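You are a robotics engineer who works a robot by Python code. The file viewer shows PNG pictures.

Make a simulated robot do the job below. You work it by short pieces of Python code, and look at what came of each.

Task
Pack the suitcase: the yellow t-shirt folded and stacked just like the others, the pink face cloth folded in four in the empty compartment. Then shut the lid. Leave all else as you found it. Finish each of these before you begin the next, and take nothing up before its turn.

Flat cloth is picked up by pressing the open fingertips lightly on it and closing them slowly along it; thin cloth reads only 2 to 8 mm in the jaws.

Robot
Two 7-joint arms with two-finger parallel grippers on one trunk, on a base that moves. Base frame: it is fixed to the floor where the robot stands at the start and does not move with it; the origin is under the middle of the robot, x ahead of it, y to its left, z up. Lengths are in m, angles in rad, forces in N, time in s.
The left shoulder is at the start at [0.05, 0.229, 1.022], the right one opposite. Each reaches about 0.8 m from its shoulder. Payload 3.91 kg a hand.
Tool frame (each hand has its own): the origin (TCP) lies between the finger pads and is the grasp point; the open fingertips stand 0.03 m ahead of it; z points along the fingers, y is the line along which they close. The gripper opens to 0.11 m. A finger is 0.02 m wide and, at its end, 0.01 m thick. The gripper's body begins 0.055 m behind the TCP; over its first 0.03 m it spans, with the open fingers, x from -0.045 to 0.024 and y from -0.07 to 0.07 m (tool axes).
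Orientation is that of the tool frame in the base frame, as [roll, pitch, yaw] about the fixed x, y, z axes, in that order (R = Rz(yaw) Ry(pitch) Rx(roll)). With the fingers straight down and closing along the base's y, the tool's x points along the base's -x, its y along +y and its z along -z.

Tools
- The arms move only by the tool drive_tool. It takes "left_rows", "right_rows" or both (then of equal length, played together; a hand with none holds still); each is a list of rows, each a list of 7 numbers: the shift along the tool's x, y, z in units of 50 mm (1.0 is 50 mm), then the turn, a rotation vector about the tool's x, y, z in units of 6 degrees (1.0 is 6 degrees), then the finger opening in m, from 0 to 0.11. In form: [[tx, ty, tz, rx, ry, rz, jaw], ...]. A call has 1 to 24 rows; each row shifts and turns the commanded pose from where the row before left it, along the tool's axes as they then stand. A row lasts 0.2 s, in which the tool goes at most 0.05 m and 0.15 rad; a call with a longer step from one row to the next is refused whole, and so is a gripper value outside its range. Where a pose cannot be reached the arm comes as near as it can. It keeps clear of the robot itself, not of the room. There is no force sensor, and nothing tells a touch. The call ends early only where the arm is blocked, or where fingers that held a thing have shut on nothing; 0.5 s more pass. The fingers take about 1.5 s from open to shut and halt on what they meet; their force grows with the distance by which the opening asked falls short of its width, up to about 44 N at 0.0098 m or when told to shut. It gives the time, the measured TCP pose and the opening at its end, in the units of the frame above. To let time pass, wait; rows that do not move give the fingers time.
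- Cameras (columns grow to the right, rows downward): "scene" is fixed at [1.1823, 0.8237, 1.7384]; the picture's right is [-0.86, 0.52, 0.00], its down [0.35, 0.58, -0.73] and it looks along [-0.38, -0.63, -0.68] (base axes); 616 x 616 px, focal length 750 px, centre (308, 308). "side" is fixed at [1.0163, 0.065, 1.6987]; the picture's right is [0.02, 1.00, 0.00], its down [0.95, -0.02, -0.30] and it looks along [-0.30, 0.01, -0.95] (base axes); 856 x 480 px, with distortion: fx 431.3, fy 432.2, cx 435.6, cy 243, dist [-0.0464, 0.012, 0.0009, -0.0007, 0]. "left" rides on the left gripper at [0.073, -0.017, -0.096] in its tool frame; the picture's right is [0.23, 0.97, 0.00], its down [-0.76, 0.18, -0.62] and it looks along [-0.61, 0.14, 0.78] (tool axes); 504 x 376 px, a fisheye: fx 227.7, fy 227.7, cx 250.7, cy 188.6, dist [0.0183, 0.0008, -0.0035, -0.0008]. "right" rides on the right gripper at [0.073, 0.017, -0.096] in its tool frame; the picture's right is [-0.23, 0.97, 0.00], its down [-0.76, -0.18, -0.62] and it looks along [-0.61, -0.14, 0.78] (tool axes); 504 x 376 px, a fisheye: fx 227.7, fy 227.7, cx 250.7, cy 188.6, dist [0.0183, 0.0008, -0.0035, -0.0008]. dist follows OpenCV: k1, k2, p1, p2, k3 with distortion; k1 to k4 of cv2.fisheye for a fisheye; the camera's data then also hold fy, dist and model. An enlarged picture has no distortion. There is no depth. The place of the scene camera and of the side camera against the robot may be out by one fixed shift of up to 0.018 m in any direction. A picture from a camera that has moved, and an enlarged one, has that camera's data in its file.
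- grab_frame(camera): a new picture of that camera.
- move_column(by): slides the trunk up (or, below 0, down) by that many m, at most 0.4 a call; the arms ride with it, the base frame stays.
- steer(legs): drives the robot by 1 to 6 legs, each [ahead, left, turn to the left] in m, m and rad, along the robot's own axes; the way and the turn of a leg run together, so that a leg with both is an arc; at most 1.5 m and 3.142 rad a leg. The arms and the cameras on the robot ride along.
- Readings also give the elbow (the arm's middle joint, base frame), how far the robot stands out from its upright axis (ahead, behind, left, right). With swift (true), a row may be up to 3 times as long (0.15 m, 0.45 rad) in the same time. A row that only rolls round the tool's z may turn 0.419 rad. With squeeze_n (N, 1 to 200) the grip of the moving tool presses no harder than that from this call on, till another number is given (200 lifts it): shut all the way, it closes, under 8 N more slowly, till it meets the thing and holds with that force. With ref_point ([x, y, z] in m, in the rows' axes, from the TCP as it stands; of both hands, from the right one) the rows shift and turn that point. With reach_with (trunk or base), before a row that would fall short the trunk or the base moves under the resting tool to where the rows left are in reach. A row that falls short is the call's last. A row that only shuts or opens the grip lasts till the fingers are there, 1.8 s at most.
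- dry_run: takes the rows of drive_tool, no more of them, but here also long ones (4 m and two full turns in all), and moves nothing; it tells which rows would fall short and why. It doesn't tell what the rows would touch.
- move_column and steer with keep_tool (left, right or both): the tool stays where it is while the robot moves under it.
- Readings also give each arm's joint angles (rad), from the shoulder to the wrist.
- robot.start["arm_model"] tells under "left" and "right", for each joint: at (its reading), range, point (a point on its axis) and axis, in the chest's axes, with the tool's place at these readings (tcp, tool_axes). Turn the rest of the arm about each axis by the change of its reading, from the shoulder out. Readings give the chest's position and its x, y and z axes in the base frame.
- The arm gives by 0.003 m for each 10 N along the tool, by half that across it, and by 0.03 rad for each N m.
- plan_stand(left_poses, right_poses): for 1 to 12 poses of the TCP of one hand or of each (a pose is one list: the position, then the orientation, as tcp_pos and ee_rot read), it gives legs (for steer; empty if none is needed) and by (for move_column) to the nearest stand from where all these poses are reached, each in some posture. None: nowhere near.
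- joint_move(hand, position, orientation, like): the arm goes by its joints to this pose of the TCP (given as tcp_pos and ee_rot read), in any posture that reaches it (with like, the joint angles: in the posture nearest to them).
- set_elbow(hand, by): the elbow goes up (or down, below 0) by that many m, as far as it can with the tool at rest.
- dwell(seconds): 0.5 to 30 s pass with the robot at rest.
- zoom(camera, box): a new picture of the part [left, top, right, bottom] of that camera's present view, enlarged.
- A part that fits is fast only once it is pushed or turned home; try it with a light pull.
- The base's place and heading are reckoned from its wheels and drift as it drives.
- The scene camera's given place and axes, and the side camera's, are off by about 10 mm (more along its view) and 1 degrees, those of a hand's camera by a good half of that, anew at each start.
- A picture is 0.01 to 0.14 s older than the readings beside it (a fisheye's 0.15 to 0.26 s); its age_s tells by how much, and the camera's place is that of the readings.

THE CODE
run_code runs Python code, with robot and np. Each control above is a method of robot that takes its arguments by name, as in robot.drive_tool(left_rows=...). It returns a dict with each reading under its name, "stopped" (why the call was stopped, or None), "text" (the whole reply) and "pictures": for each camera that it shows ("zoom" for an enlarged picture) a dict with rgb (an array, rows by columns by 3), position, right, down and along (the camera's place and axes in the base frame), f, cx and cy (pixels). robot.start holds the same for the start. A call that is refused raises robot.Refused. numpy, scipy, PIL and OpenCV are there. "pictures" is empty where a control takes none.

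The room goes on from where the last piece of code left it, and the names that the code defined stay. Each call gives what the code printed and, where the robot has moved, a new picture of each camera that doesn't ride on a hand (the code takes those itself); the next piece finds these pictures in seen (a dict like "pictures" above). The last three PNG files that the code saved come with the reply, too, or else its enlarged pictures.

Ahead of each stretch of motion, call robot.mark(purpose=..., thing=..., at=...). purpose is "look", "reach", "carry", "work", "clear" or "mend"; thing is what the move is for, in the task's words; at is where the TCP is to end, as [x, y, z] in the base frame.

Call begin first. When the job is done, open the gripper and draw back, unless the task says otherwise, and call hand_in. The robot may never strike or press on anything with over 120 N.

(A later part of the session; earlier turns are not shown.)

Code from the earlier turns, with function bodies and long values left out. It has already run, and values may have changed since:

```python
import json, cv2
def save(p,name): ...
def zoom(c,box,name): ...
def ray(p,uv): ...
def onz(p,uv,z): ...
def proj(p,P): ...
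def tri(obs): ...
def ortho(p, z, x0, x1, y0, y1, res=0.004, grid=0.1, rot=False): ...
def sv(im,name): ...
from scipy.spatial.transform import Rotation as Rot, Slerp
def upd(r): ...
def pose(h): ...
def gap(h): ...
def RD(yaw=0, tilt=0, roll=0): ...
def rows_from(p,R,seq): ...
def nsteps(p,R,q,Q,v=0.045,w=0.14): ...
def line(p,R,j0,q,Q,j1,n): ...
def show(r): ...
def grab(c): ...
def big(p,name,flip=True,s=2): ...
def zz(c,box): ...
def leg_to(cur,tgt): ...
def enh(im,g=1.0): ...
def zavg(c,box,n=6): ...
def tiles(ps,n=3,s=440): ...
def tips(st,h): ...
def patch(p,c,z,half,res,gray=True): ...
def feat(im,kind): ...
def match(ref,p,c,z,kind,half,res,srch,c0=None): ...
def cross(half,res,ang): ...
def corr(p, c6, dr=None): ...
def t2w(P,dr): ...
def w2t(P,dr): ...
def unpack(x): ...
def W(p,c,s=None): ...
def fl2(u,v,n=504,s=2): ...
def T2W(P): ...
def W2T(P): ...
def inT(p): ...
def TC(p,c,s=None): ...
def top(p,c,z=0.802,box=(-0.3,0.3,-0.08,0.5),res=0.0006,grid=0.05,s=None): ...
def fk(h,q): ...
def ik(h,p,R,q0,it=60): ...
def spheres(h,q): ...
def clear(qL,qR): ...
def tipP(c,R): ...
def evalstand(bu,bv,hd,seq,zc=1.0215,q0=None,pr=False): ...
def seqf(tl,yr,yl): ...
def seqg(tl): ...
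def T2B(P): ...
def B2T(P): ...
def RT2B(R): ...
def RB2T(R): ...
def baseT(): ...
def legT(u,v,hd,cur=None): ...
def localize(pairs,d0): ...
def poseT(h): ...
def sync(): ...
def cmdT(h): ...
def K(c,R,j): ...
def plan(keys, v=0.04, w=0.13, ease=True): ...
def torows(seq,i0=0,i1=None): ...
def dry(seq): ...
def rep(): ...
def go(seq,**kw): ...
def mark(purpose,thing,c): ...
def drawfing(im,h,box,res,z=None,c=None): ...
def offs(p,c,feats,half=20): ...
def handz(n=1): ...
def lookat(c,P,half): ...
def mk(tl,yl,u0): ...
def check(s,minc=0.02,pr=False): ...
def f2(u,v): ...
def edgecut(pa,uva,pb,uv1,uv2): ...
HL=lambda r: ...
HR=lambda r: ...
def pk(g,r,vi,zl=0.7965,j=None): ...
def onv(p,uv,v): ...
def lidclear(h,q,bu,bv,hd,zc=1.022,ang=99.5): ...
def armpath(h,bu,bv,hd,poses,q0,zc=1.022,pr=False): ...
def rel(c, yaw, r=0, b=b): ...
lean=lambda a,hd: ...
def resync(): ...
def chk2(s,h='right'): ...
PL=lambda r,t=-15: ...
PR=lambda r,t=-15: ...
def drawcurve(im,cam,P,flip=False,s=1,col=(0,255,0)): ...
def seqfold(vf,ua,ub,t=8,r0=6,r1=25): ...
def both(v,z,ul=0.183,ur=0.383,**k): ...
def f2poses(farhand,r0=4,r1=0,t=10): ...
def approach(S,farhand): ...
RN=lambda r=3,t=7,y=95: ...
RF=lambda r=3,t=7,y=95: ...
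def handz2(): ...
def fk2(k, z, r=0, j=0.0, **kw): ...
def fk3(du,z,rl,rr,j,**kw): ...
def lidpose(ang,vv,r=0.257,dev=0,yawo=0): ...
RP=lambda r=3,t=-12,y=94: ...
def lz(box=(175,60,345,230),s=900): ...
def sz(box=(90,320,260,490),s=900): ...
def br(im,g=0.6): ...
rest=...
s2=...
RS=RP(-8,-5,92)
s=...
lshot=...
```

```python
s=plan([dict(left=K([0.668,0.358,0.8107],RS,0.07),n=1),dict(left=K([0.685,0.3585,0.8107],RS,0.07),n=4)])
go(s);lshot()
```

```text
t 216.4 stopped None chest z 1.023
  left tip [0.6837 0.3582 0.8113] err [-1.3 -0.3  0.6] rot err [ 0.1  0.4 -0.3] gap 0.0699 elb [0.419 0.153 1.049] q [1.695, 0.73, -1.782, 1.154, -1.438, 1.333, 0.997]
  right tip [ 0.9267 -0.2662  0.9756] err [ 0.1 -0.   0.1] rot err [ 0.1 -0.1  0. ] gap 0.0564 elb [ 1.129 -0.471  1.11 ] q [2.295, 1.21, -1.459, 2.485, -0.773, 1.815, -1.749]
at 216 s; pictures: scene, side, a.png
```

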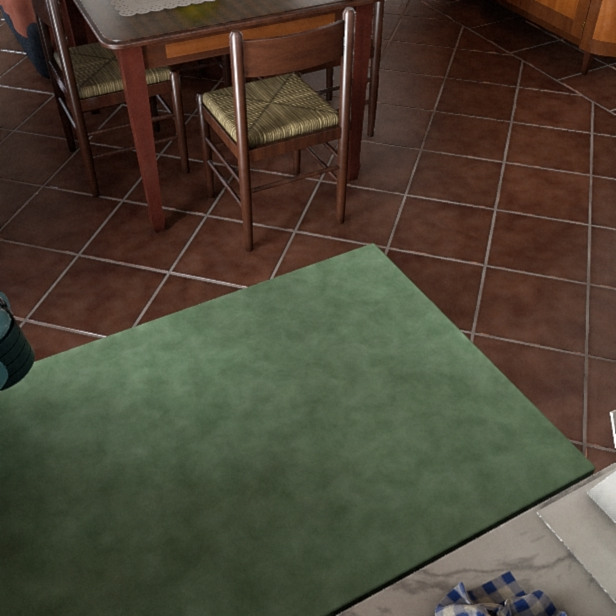

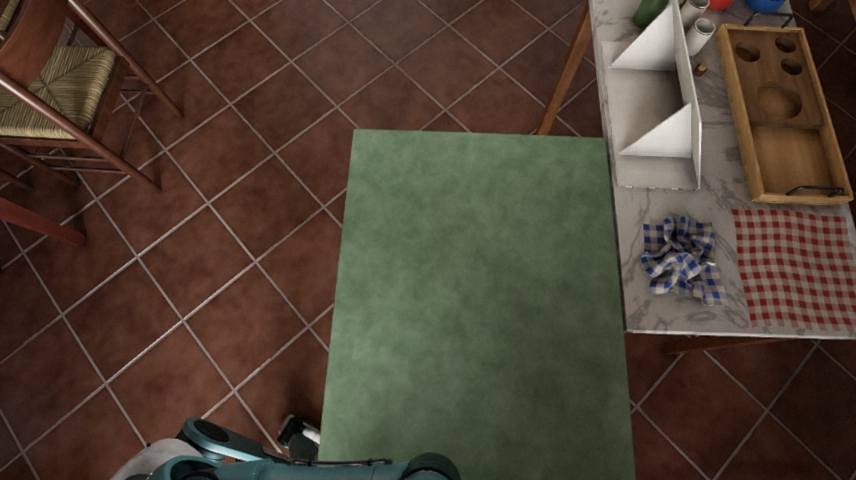

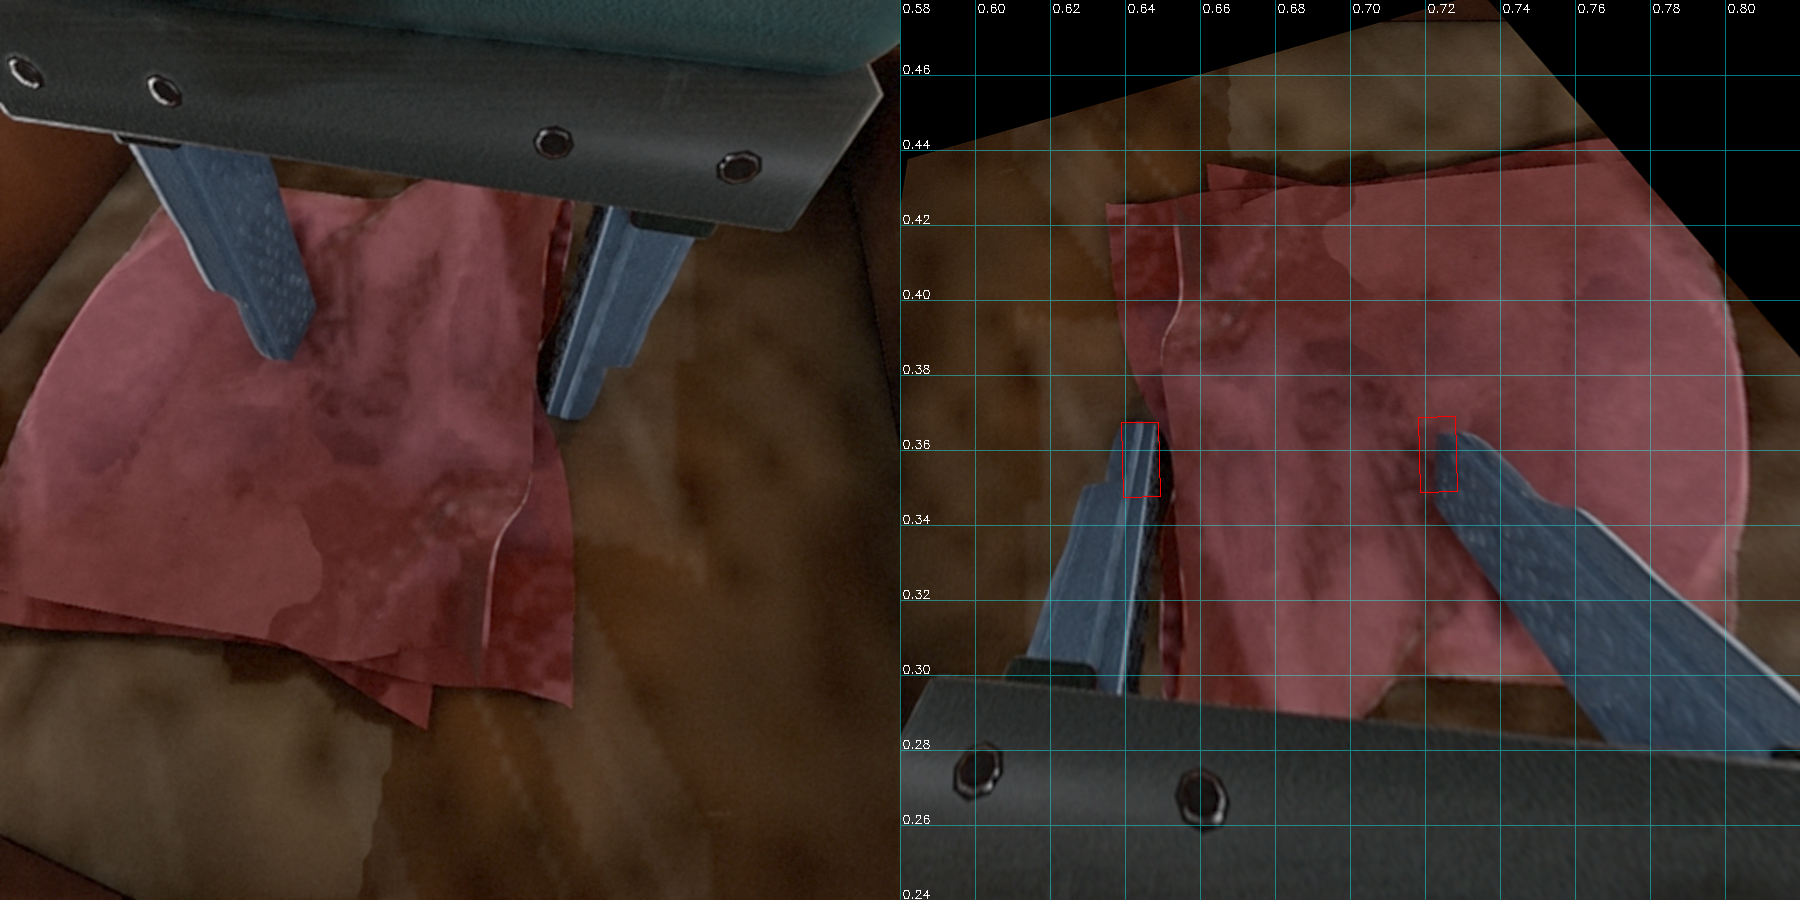

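```python
RS2=RP(-0.5,-5,92)
s=plan([dict(left=K([0.687,0.355,0.8095],RP(-4,-5,92),0.074),n=1),dict(left=K([0.688,0.355,0.807],RS2,0.076),n=2),dict(left=K([0.695,0.355,0.807],RS2,0.090),n=4)])
mark('work','pink face cloth',[0.70,0.355,0.807]);go(s);lshot()
```

```text
t 218.2 stopped None chest z 1.023
  left tip [0.6947 0.3547 0.8085] err [-0.3 -0.3  1.5] rot err [-0.1 -0.3 -0.1] gap 0.0894 elb [0.454 0.154 1.052] q [1.7, 0.616, -1.815, 1.059, -1.461, 1.421, 1.026]
  right tip [ 0.9266 -0.2664  0.9756] err [ 0.  -0.2  0.1] rot err [0. 0. 0.] gap 0.0564 elb [ 1.129 -0.471  1.109] q [2.295, 1.21, -1.459, 2.485, -0.771, 1.817, -1.749]
at 218 s; pictures: scene, side, a.png
```

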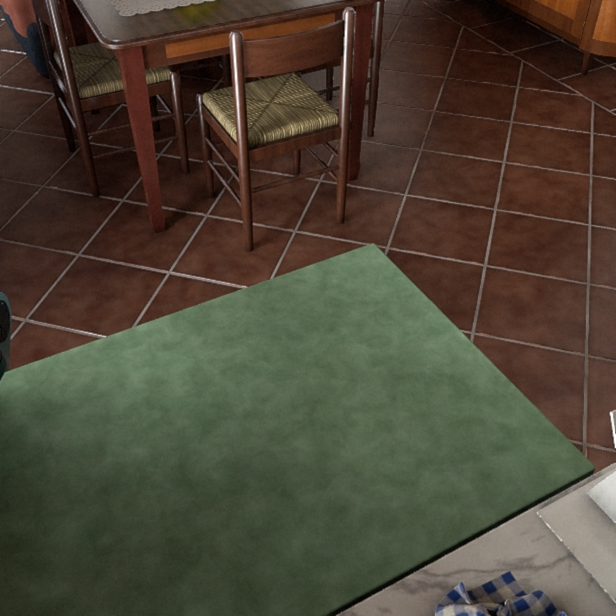

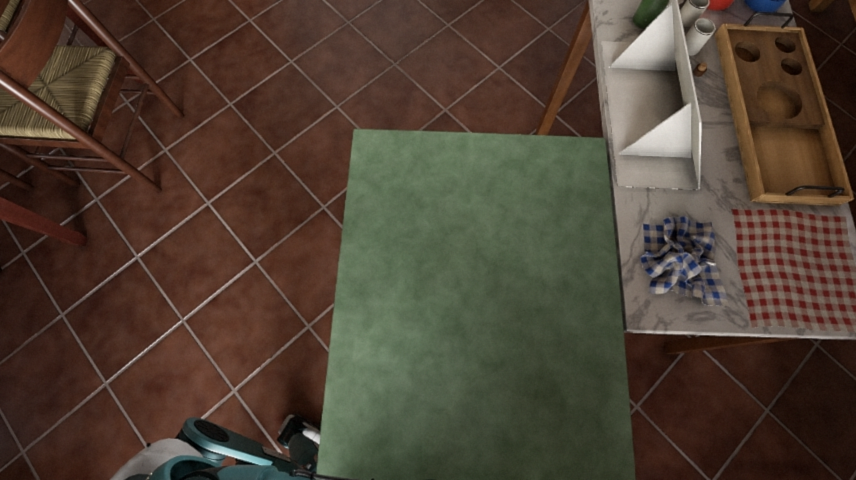

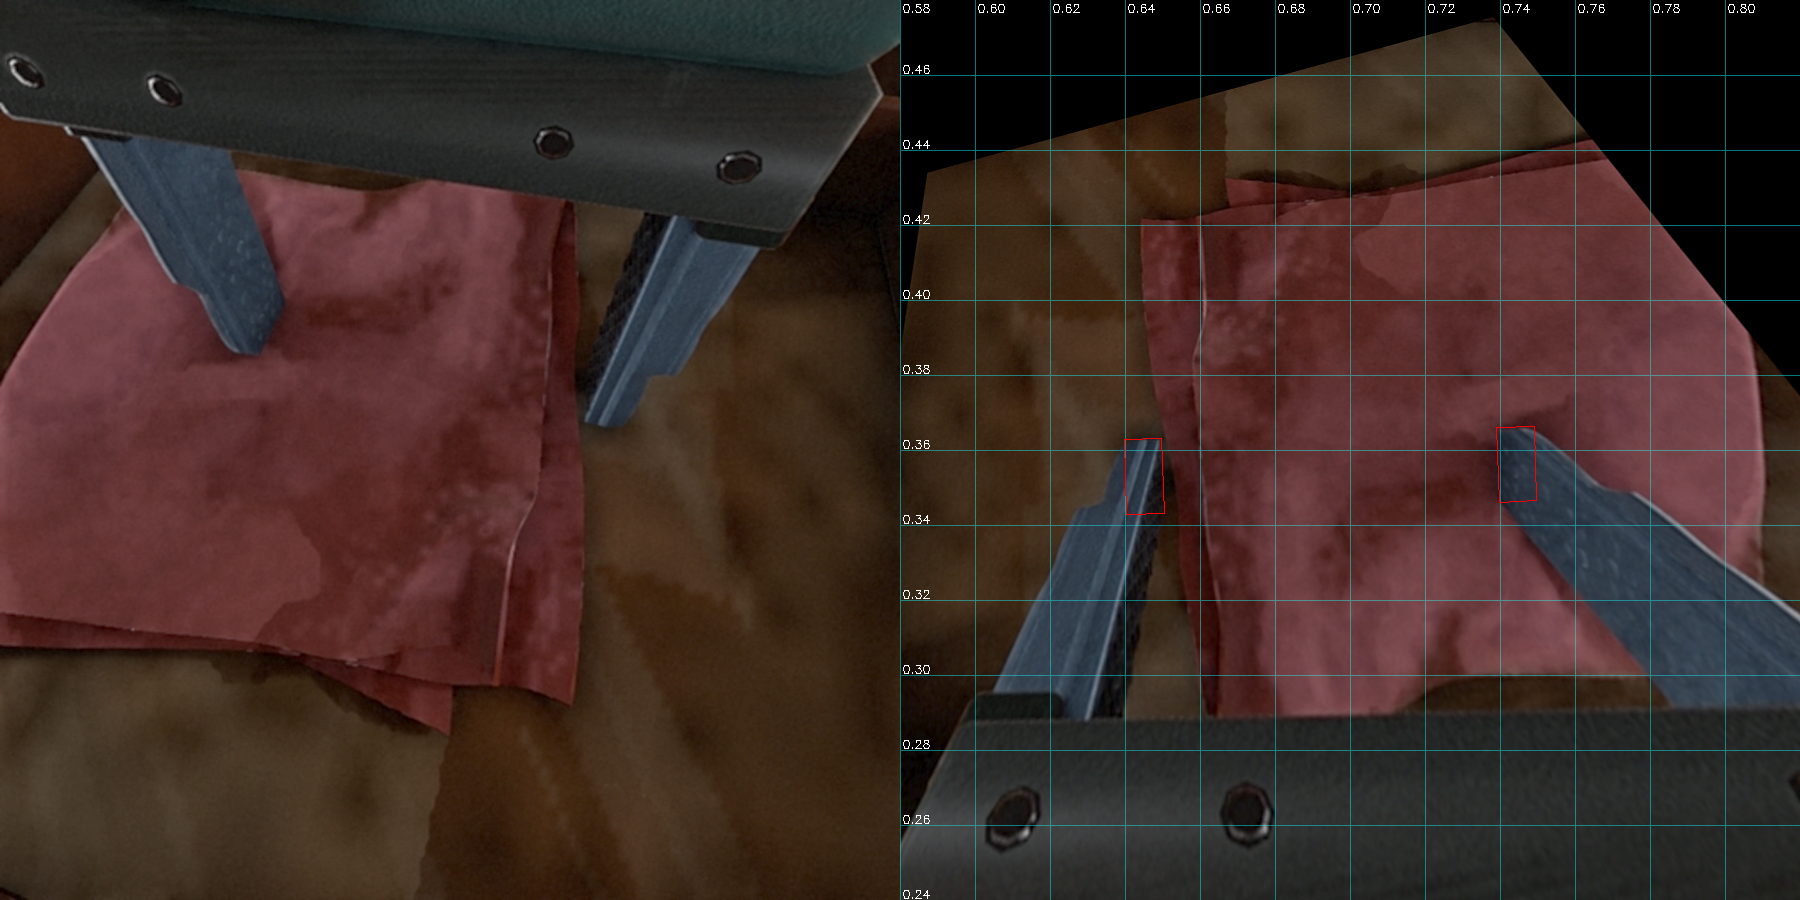

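```python
s=plan([dict(left=K([0.695,0.355,0.83],RS2,0.090),n=2),dict(left=K([0.697,0.345,0.90],RP(-3,-8,92),0.09),n=2),dict(left=K([0.71,0.30,1.0],RP(-8,-10,90),0.09),n=3),dict(left=K([0.725,0.265,1.05],RP(-12,-10,90),0.09),n=2)])
if chk2(s,'left'):
    mark('clear','pink face cloth',[0.725,0.265,1.05]);go(s)
    pl=grab('left');pr=grab('right');big(pl,'l.png');big(pr,'r.png')
    z2=zz('left',[160,10,340,190]);box=(0.56,0.85,0.22,0.51)
    sv(br(np.hstack([cv2.resize(np.asarray(z2['rgb'])[::-1,::-1].astype(np.uint8),(900,900),interpolation=cv2.INTER_CUBIC),cv2.resize(top(z2,'left',0.81,box,0.29/900,0.02),(900,900))]),0.7),'a.png')
```

```text
err, lid clear, q4, q7, q6 [0.0001 0.0641 1.0573 1.2266 1.6718]
9 rows; model err/arm clear/body clear/q4 [0.0009 0.338  0.072  1.0573] every row is in reach
t 220.6 stopped None chest z 1.0222
  left tip [0.7245 0.2648 1.0503] err [-0.5 -0.2  0.3] rot err [ 0.   0.2 -0.2] gap 0.0897 elb [0.419 0.126 1.151] q [2.11, 0.674, -1.642, 1.326, -1.316, 1.674, 1.22]
  right tip [ 0.9267 -0.2659  0.9756] err [0.2 0.2 0.1] rot err [0. 0. 0.] gap 0.0564 elb [ 1.129 -0.47   1.109] q [2.297, 1.208, -1.459, 2.484, -0.77, 1.819, -1.749]
at 221 s; pictures: scene, side, l.png, r.png, a.png
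```

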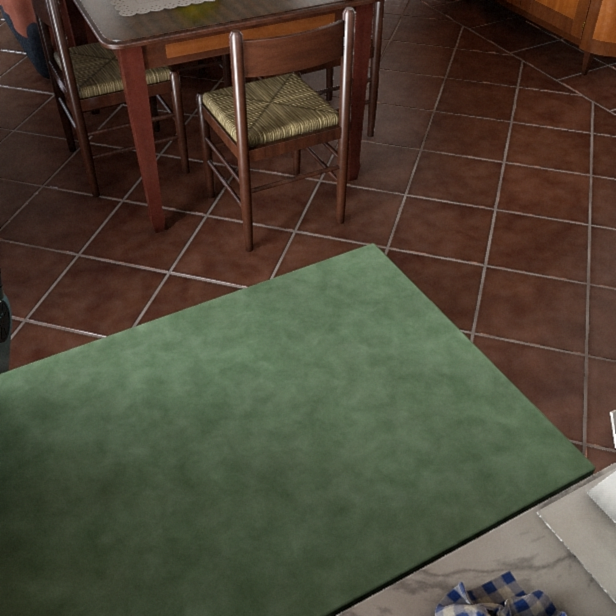

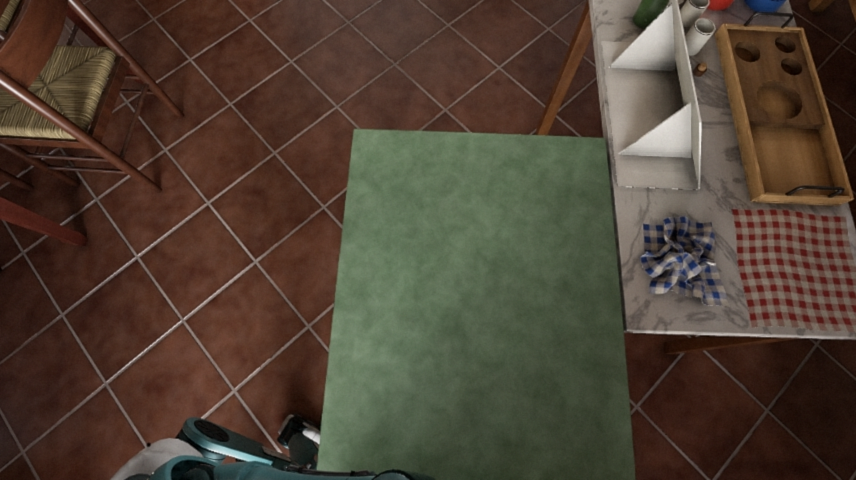

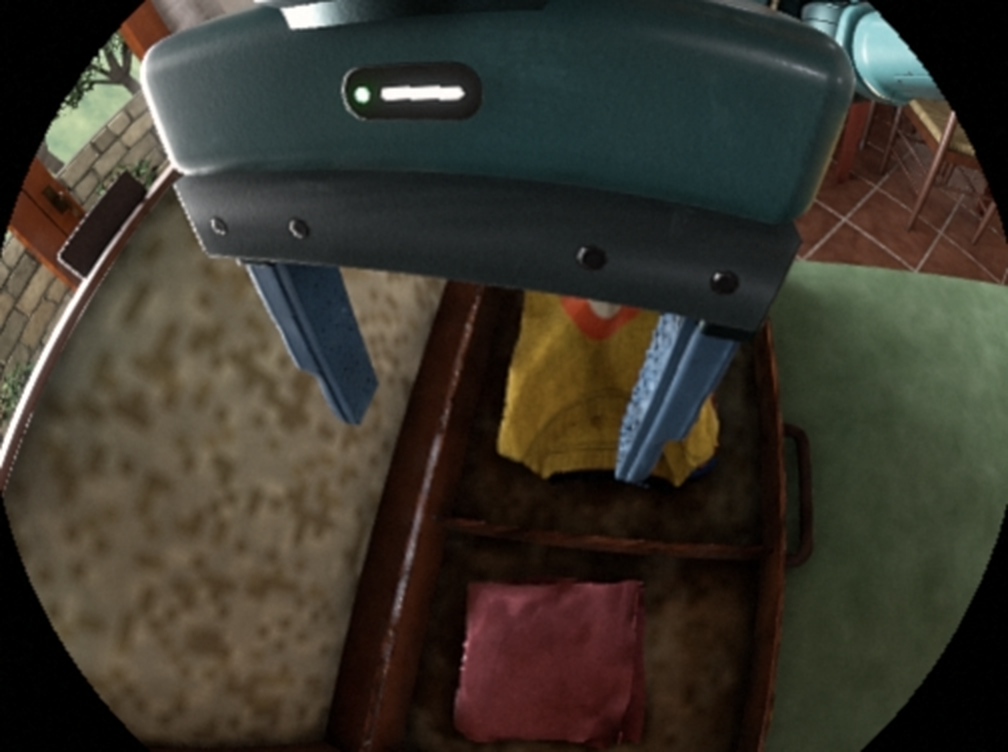

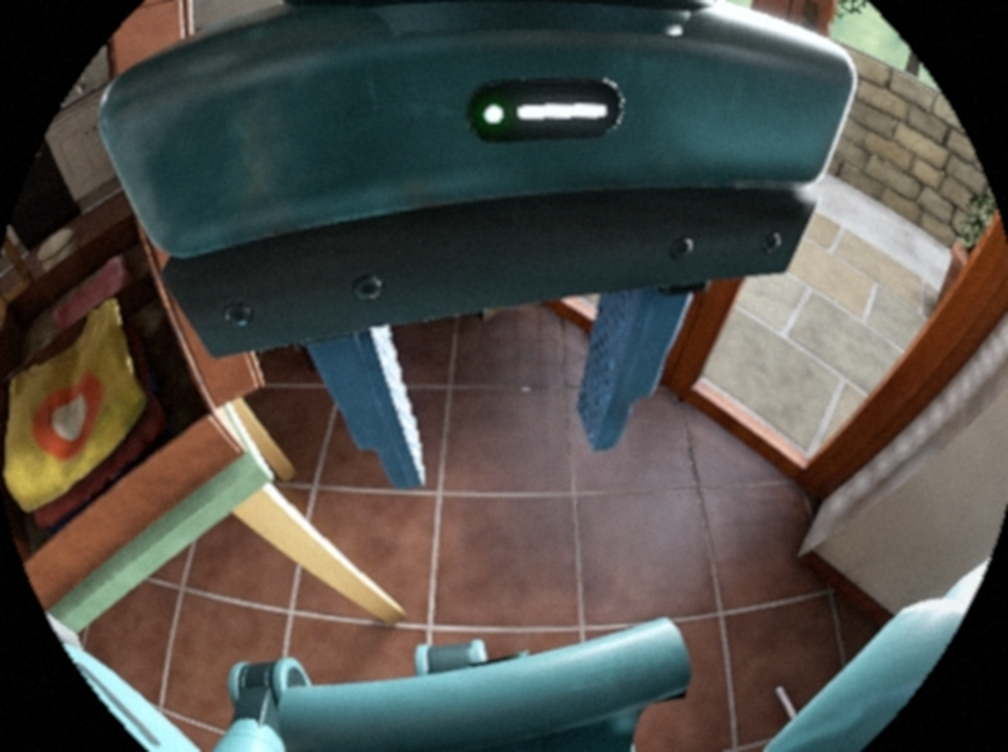

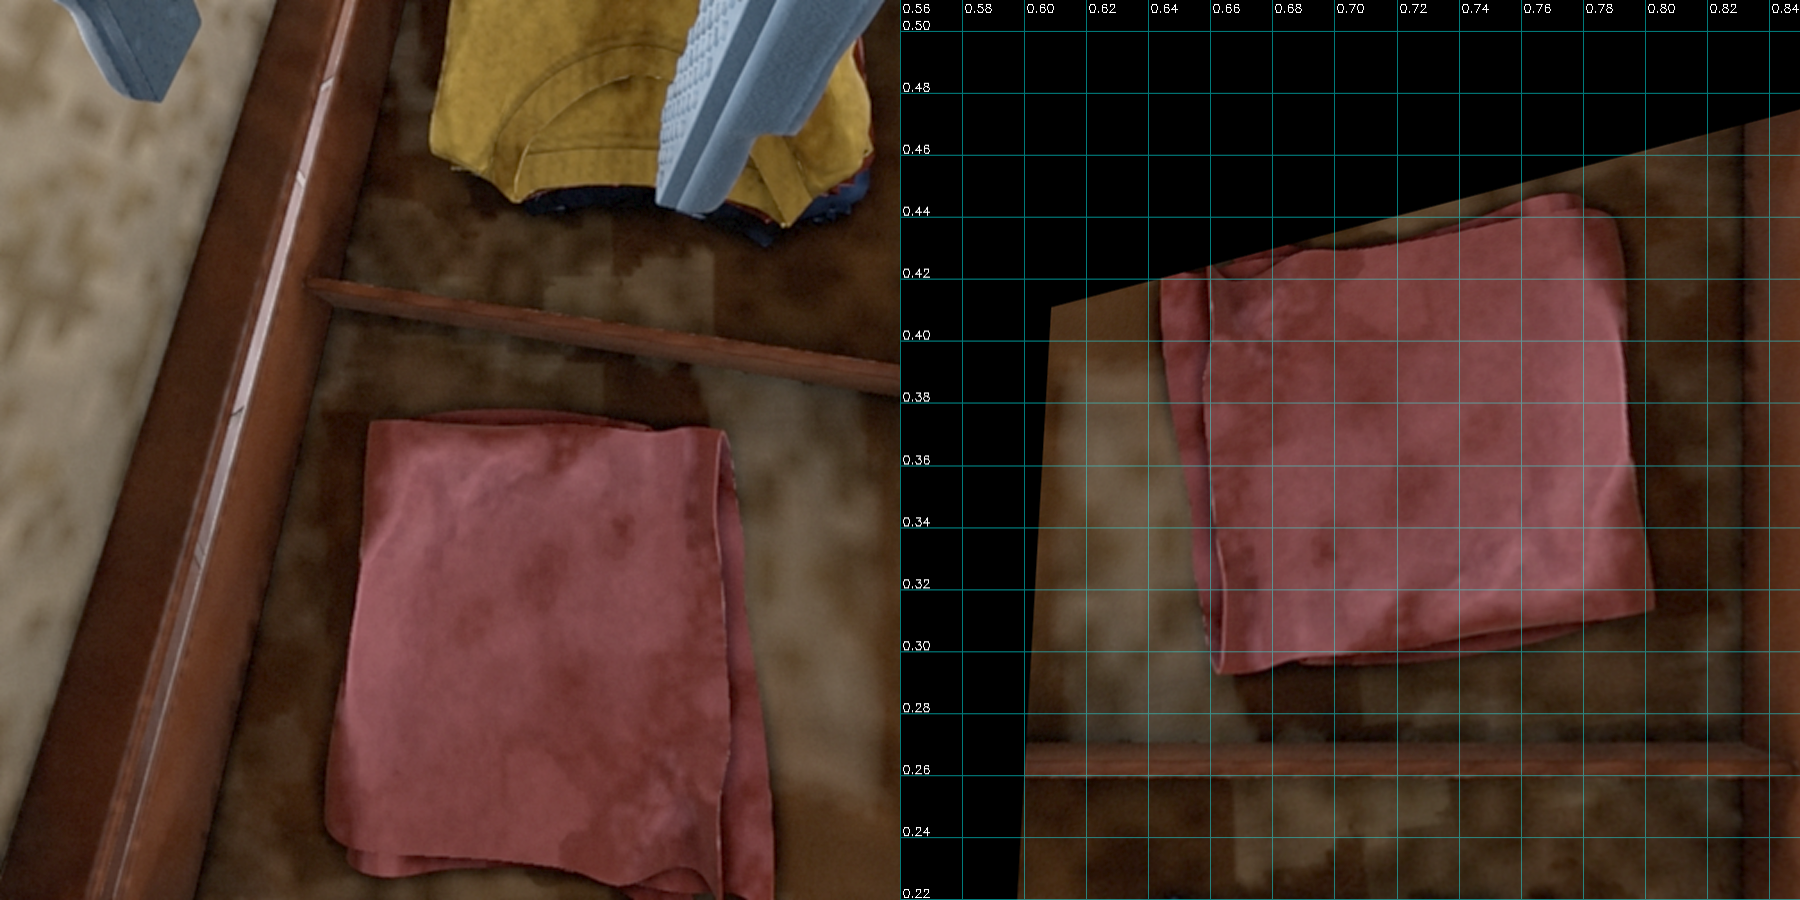

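```python
z3=zz('left',[400,215,500,315]);z4=zz('right',[380,290,470,376])
a=cv2.resize(np.asarray(z3['rgb'])[::-1,::-1].astype(np.uint8),(900,900),interpolation=cv2.INTER_CUBIC)
b_=cv2.resize(np.asarray(z4['rgb'])[::-1,::-1].astype(np.uint8),(900,900),interpolation=cv2.INTER_CUBIC)
sv(br(np.hstack([a,b_]),0.7),'a.png')
cl=TC(pl,'left');cr=TC(pr,'right');print(cl['position'],cr['position'],np.asarray(z3['rgb']).shape,np.asarray(z4['rgb']).shape)
def lidlines(im,cam,hu,hz,ang,s=2,col=(0,255,0),v0=-0.041,v1=0.48,L=0.272,D=0.04):
    t=np.radians(ang);e1=np.array([-np.cos(t),0,np.sin(t)]);e2=np.array([np.sin(t),0,np.cos(t)]);H=np.array([hu,0,hz]);ev=np.array([0,1,0.])
    P=[]
    for a_,b2 in[(0,0),(L,0),(L,D),(0,D)]:
        P+=[H+a_*e1+b2*e2+v*ev for v in np.linspace(v0,v1,40)]
    for v in(v0,v1):
        for b2 in(0,D): P+=[H+a_*e1+b2*e2+v*ev for a_ in np.linspace(0,L,20)]
    uv=proj(cam,np.array(P));uv=np.array([503,375])-uv
    for x,y in uv*s+0.5*(s-1):
        if abs(x)<5000 and abs(y)<5000: cv2.circle(im,(int(round(x)),int(round(y))),1,col,-1)
    return im
def fim(p,s=2): return cv2.resize(np.ascontiguousarray(np.asarray(p['rgb']).astype(np.uint8)[::-1,::-1]),None,fx=s,fy=s,interpolation=cv2.INTER_CUBIC)
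sv(np.hstack([lidlines(br(fim(pl,3),0.7),cl,0.833,0.863,99.5,3)[:,:900],lidlines(br(fim(pr,3),0.7),cr,0.833,0.863,99.5,3)[:,:700]]),'b.png')
```

```text
[0.6722 0.3182 1.1865] [ 0.872  -0.3213  1.1085] (504, 504, 3) (504, 504, 3)
at 221 s; pictures: a.png, b.png
```

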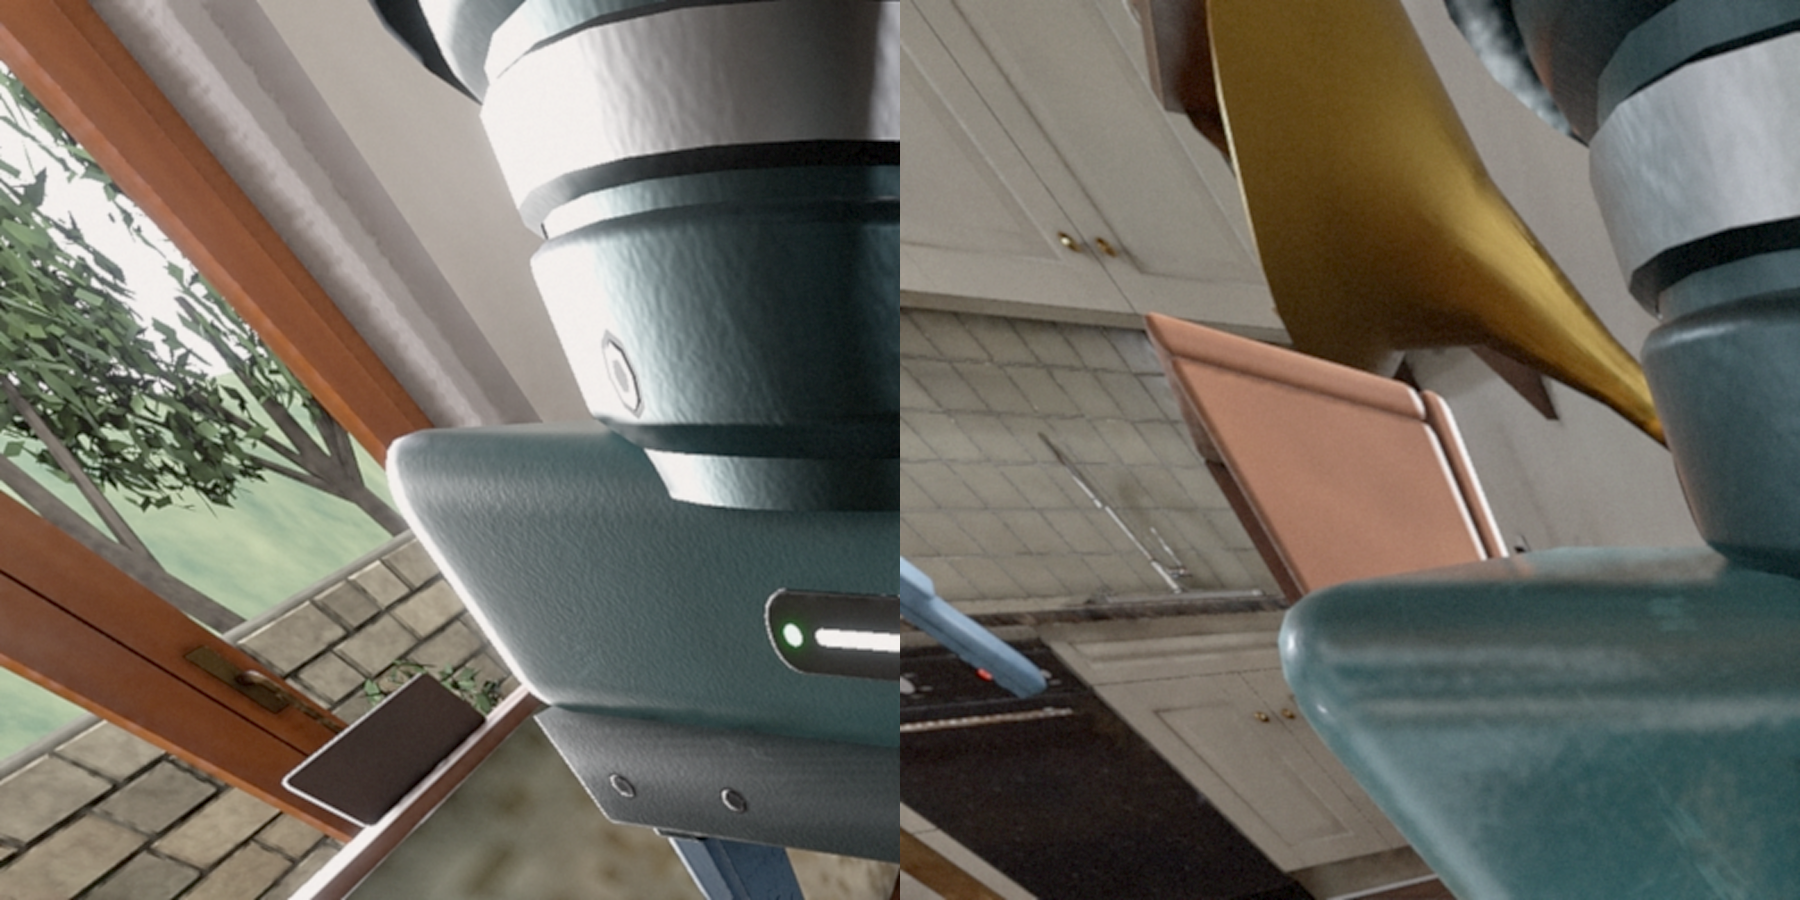

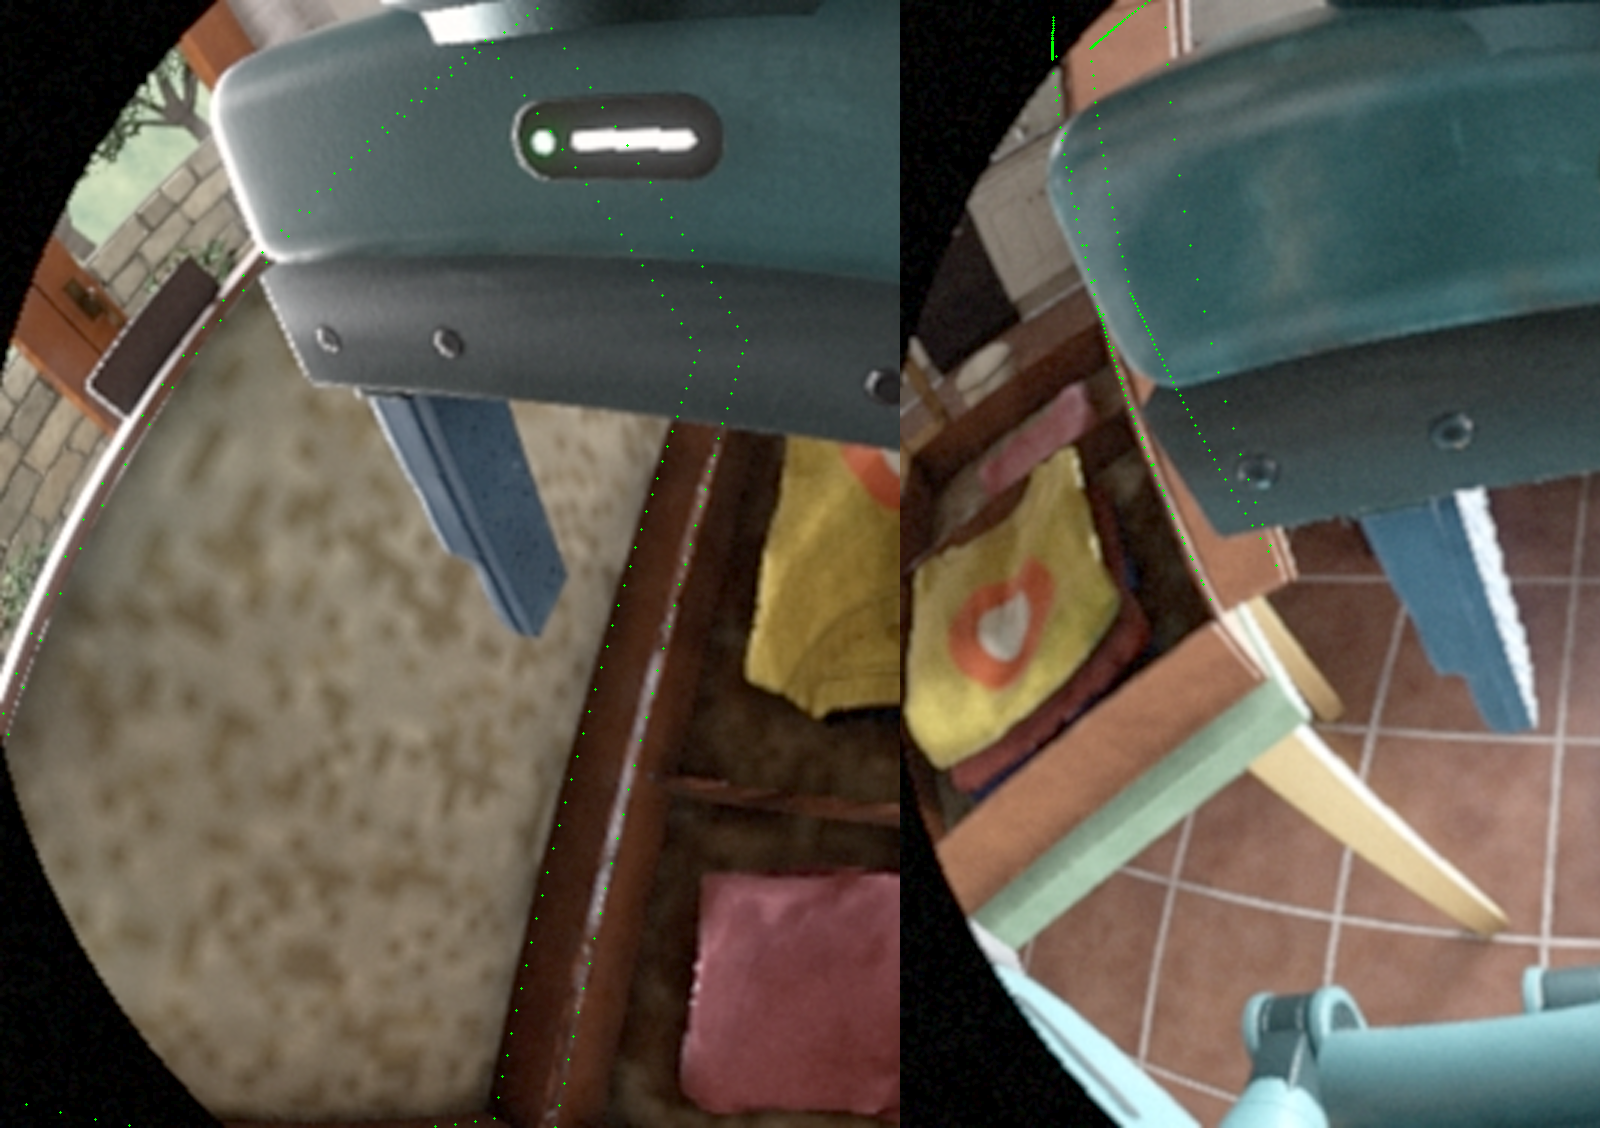

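```python
c3=TC(z3,'left');c4=TC(z4,'right')
def zp(x,y,S=900,N=504): return np.array([N-1-((x+0.5)*N/S-0.5),N-1-((y+0.5)*N/S-0.5)])
def f3(x,y): return (503-(x-1)/3,375-(y-1)/3)
for vv in(-0.041,-0.034):
    print('v',vv)
    for nm,uv in[('top inner',(247,315)),('top outer',(541,393)),('wall bottom',(268,352))]: print(nm,onv(c4,zp(*uv),vv).round(4))
    for nm,uv in[('hinge',(316,617)),('outer bottom',(398,577)),('base corner low',(364,678))]: print(nm,onv(cr,f3(*uv),vv).round(4))
def onplane(c,uv,P0,n):
    d=ray(c,uv)[0];o=np.asarray(c['position']);return o+d*((P0-o)@n)/(d@n)
t=np.radians(99.5);e1=np.array([-np.cos(t),0,np.sin(t)]);e2=np.array([np.sin(t),0,np.cos(t)]);H=np.array([0.833,0,0.863])
for off in(0,0.01,0.02,0.035):
    print(off,[ (lambda P:np.array([(P-H)@e1,P[1]]).round(3))(onplane(c3,zp(*uv),H+off*e2,e2)) for uv in[(283,782),(425,672),(365,826),(487,716),(300,900),(325,900),(350,900),(288,895)]])
```

```text
v -0.041
top inner [[ 0.8829 -0.041   1.1312]]
top outer [[ 0.9255 -0.041   1.1247]]
wall bottom [[ 0.8821 -0.041   1.127 ]]
hinge [[ 0.8296 -0.041   0.8506]]
outer bottom [[ 0.879  -0.041   0.8403]]
base corner low [[ 0.8284 -0.041   0.7889]]
v -0.034
top inner [[ 0.8832 -0.034   1.1317]]
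top outer [[ 0.9268 -0.034   1.1251]]
wall bottom [[ 0.8824 -0.034   1.1275]]
hinge [[ 0.8285 -0.034   0.8442]]
outer bottom [[ 0.8792 -0.034   0.8336]]
base corner low [[ 0.8273 -0.034   0.7809]]
0 [array([0.295, 0.255]), array([0.295, 0.204]), array([0.279, 0.256]), array([0.279, 0.203]), array([0.278, 0.281]), array([0.274, 0.279]), array([0.271, 0.276]), array([0.28 , 0.281])]
0.01 [array([0.295, 0.252]), array([0.295, 0.198]), array([0.279, 0.253]), array([0.278, 0.198]), array([0.277, 0.279]), array([0.274, 0.277]), array([0.27 , 0.274]), array([0.279, 0.279])]
0.02 [array([0.295, 0.249]), array([0.295, 0.193]), array([0.278, 0.25 ]), array([0.277, 0.192]), array([0.276, 0.278]), array([0.273, 0.275]), array([0.269, 0.272]), array([0.278, 0.278])]
0.035 [array([0.295, 0.245]), array([0.295, 0.185]), array([0.277, 0.245]), array([0.276, 0.184]), array([0.275, 0.275]), array([0.271, 0.272]), array([0.267, 0.269]), array([0.278, 0.275])]
at 221 s; pictures: none, as the robot has not moved
```

```python
HG=np.array([0.832,0,0.862]);LL=0.276;LD=0.042
def RL_(beta,t=-10): return Rot.from_euler('y',-beta,degrees=True)*RD(270,t,0)
def lidkey(th,beta,depth=0.033,vv=0.125,t=-10,jaw=None,side=0.0):
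    T=np.radians(th);e1=np.array([-np.cos(T),0,np.sin(T)]);e2=np.array([np.sin(T),0,np.cos(T)])
    B=np.radians(beta);a=np.array([np.sin(B),0,-np.cos(B)]);n=np.array([np.cos(B),0,np.sin(B)])
    dl=np.radians(th+beta-90)
    lo=-LD/2*np.cos(dl);hi=LD/2*np.cos(dl)+max(0,(depth-LD/2*np.sin(dl))*np.tan(-dl))
    E=HG+LL*e1+LD/2*e2+[0,vv,0]
    j=hi-lo+0.008 if jaw is None else jaw
    return K(E+depth*a+((lo+hi)/2+side)*n,RL_(beta,t),j)
def betaf(th): return np.interp(th,[3,40,100.5],[72,50,14])
app=[dict(left=K([0.775,0.20,1.125],RL_(18),0.09),n=2),dict(left=K([0.835,0.145,1.158],RL_(20),0.09),n=2),dict(left=lidkey(100.5,17,-0.024,jaw=0.09),n=2)]
ins=[dict(left=lidkey(100.5,14,0.033,jaw=0.075),n=3)]
arc=[dict(left=lidkey(th,betaf(th)),n=1) for th in np.arange(97,4,-4.0)]
b=baseT();s=plan(app+ins+arc)
evalstand(*b,[((c,R),cmdT('right')[:2]) for c,R,j in s['left'][::2]],pr=True)
check(s)
for k in app+ins+arc[::4]: print(k['left'][0].round(3),round(k['left'][2],3))
```

```text
[0.     0.338  0.0718 1.3273] [ 2.15  0.64 -1.61  1.33 -1.28  1.68  1.29] [ 2.3   1.21 -1.46  2.48 -0.77  1.82 -1.75]
[0.     0.338  0.0718 1.2925] [ 2.22  0.54 -1.56  1.29 -1.23  1.7   1.42] [ 2.3   1.21 -1.46  2.48 -0.77  1.82 -1.75]
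[0.0001 0.338  0.0718 1.2313] [ 2.25  0.42 -1.54  1.23 -1.2   1.7   1.5 ] [ 2.3   1.21 -1.46  2.48 -0.77  1.82 -1.75]
[0.     0.2967 0.0718 1.0474] [ 2.26  0.22 -1.54  1.05 -1.2   1.71  1.51] [ 2.3   1.21 -1.46  2.48 -0.77  1.82 -1.75]
[0.0001 0.2774 0.0718 0.9248] [ 2.23  0.08 -1.57  0.92 -1.21  1.71  1.5 ] [ 2.3   1.21 -1.46  2.48 -0.77  1.82 -1.75]
[0.     0.2734 0.0718 1.0164] [ 2.18  0.1  -1.6   1.02 -1.23  1.66  1.55] [ 2.3   1.21 -1.46  2.48 -0.77  1.82 -1.75]
[0.0001 0.2818 0.0718 1.2456] [ 2.2   0.27 -1.57  1.25 -1.22  1.6   1.63] [ 2.3   1.21 -1.46  2.48 -0.77  1.82 -1.75]
[0.0001 0.2933 0.0718 1.4552] [ 2.21  0.44 -1.54  1.46 -1.23  1.54  1.69] [ 2.3   1.21 -1.46  2.48 -0.77  1.82 -1.75]
[0.     0.305  0.0718 1.6423] [ 2.21  0.61 -1.51  1.64 -1.23  1.48  1.73] [ 2.3   1.21 -1.46  2.48 -0.77  1.82 -1.75]
[0.     0.3195 0.0718 1.8123] [ 2.2   0.78 -1.48  1.81 -1.24  1.41  1.75] [ 2.3   1.21 -1.46  2.48 -0.77  1.82 -1.75]
[0.     0.3363 0.0718 1.9669] [ 2.18  0.96 -1.46  1.97 -1.25  1.34  1.75] [ 2.3   1.21 -1.46  2.48 -0.77  1.82 -1.75]
[0.     0.338  0.0718 2.1058] [ 2.14  1.14 -1.44  2.11 -1.25  1.26  1.72] [ 2.3   1.21 -1.46  2.48 -0.77  1.82 -1.75]
[0.0001 0.338  0.0718 2.2268] [ 2.09  1.33 -1.44  2.23 -1.25  1.16  1.66] [ 2.3   1.21 -1.46  2.48 -0.77  1.82 -1.75]
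[0.0001 0.338  0.0718 2.3257] [ 2.02  1.52 -1.46  2.33 -1.25  1.04  1.55] [ 2.3   1.21 -1.46  2.48 -0.77  1.82 -1.75]
[0.0001 0.338  0.0718 2.3973] [ 1.96  1.7  -1.52  2.4  -1.22  0.9   1.39] [ 2.3   1.21 -1.46  2.48 -0.77  1.82 -1.75]
[0.0001 0.338  0.0718 2.4378] [ 1.9   1.85 -1.63  2.44 -1.17  0.75  1.18] [ 2.3   1.21 -1.46  2.48 -0.77  1.82 -1.75]
[0.     0.338  0.0718 2.4431] [ 1.87  1.97 -1.8   2.44 -1.07  0.62  0.91] [ 2.3   1.21 -1.46  2.48 -0.77  1.82 -1.75]
[0.     0.338  0.0718 2.4136] [ 1.91  2.04 -2.02  2.41 -0.93  0.53  0.59] [ 2.3   1.21 -1.46  2.48 -0.77  1.82 -1.75]
35 rows; model err/arm clear/body clear/q4 [0.0001 0.2734 0.0718 0.8712] every row is in reach
[0.775 0.2   1.125] 0.09
[0.835 0.145 1.158] 0.09
[0.904 0.125 1.155] 0.09
[0.911 0.125 1.098] 0.075
[0.896 0.125 1.102] 0.047
[0.824 0.125 1.108] 0.048
[0.753 0.125 1.094] 0.049
[0.69  0.125 1.061] 0.05
[0.639 0.125 1.011] 0.052
[0.605 0.125 0.951] 0.055
at 221 s; pictures: scene, side
```

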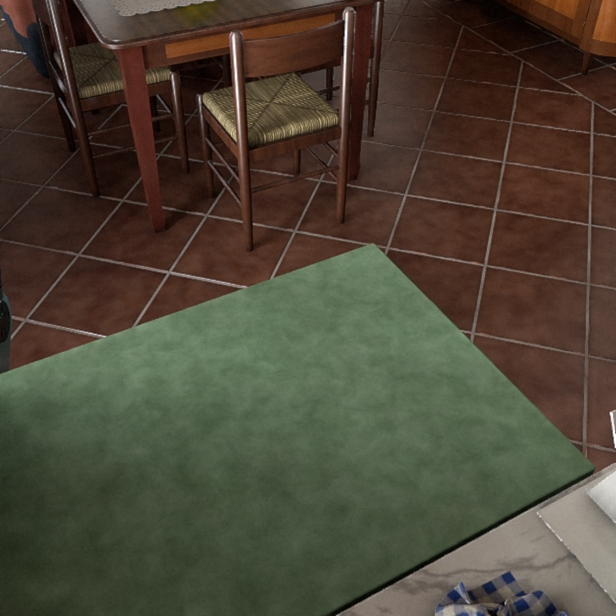

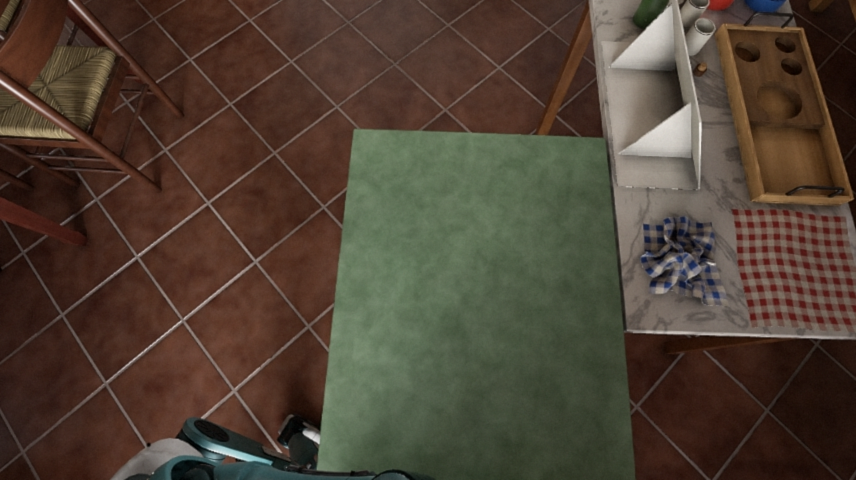

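```python
s=plan(app)
if check(s):
    mark('reach','suitcase lid',[0.911,0.125,1.098]);go(s)
    def sideshot(box=(380,290,470,376)):
        z4=zz('right',list(box));return z4,cv2.resize(np.asarray(z4['rgb'])[::-1,::-1].astype(np.uint8),(800,800),interpolation=cv2.INTER_CUBIC)
    pl=grab('left');z4,im=sideshot((385,295,485,376))
    sv(np.hstack([cv2.resize(br(fim(pl,2),0.8),(1072,800)),im]),'a.png')
    box=(0.84,0.97,0.03,0.27);sv(drawfing(top(pl,'left',1.131,box,0.0003,0.02),'left',box,0.0003),'b.png')
```

```text
8 rows; model err/arm clear/body clear/q4 [0.0001 0.2799 0.0718 0.8712] every row is in reach
t 222.7 stopped None chest z 1.0222
  left tip [0.9035 0.1247 1.1551] err [-0.8 -0.3  0. ] rot err [-0.2  0.1  0. ] gap 0.0897 elb [0.58  0.051 1.216] q [2.246, 0.068, -1.534, 0.866, -1.222, 1.738, 1.477]
  right tip [ 0.9266 -0.266   0.9756] err [0.1 0.2 0.1] rot err [0. 0. 0.] gap 0.0564 elb [ 1.129 -0.47   1.109] q [2.297, 1.208, -1.459, 2.484, -0.77, 1.819, -1.749]
at 223 s; pictures: scene, side, a.png, b.png
```

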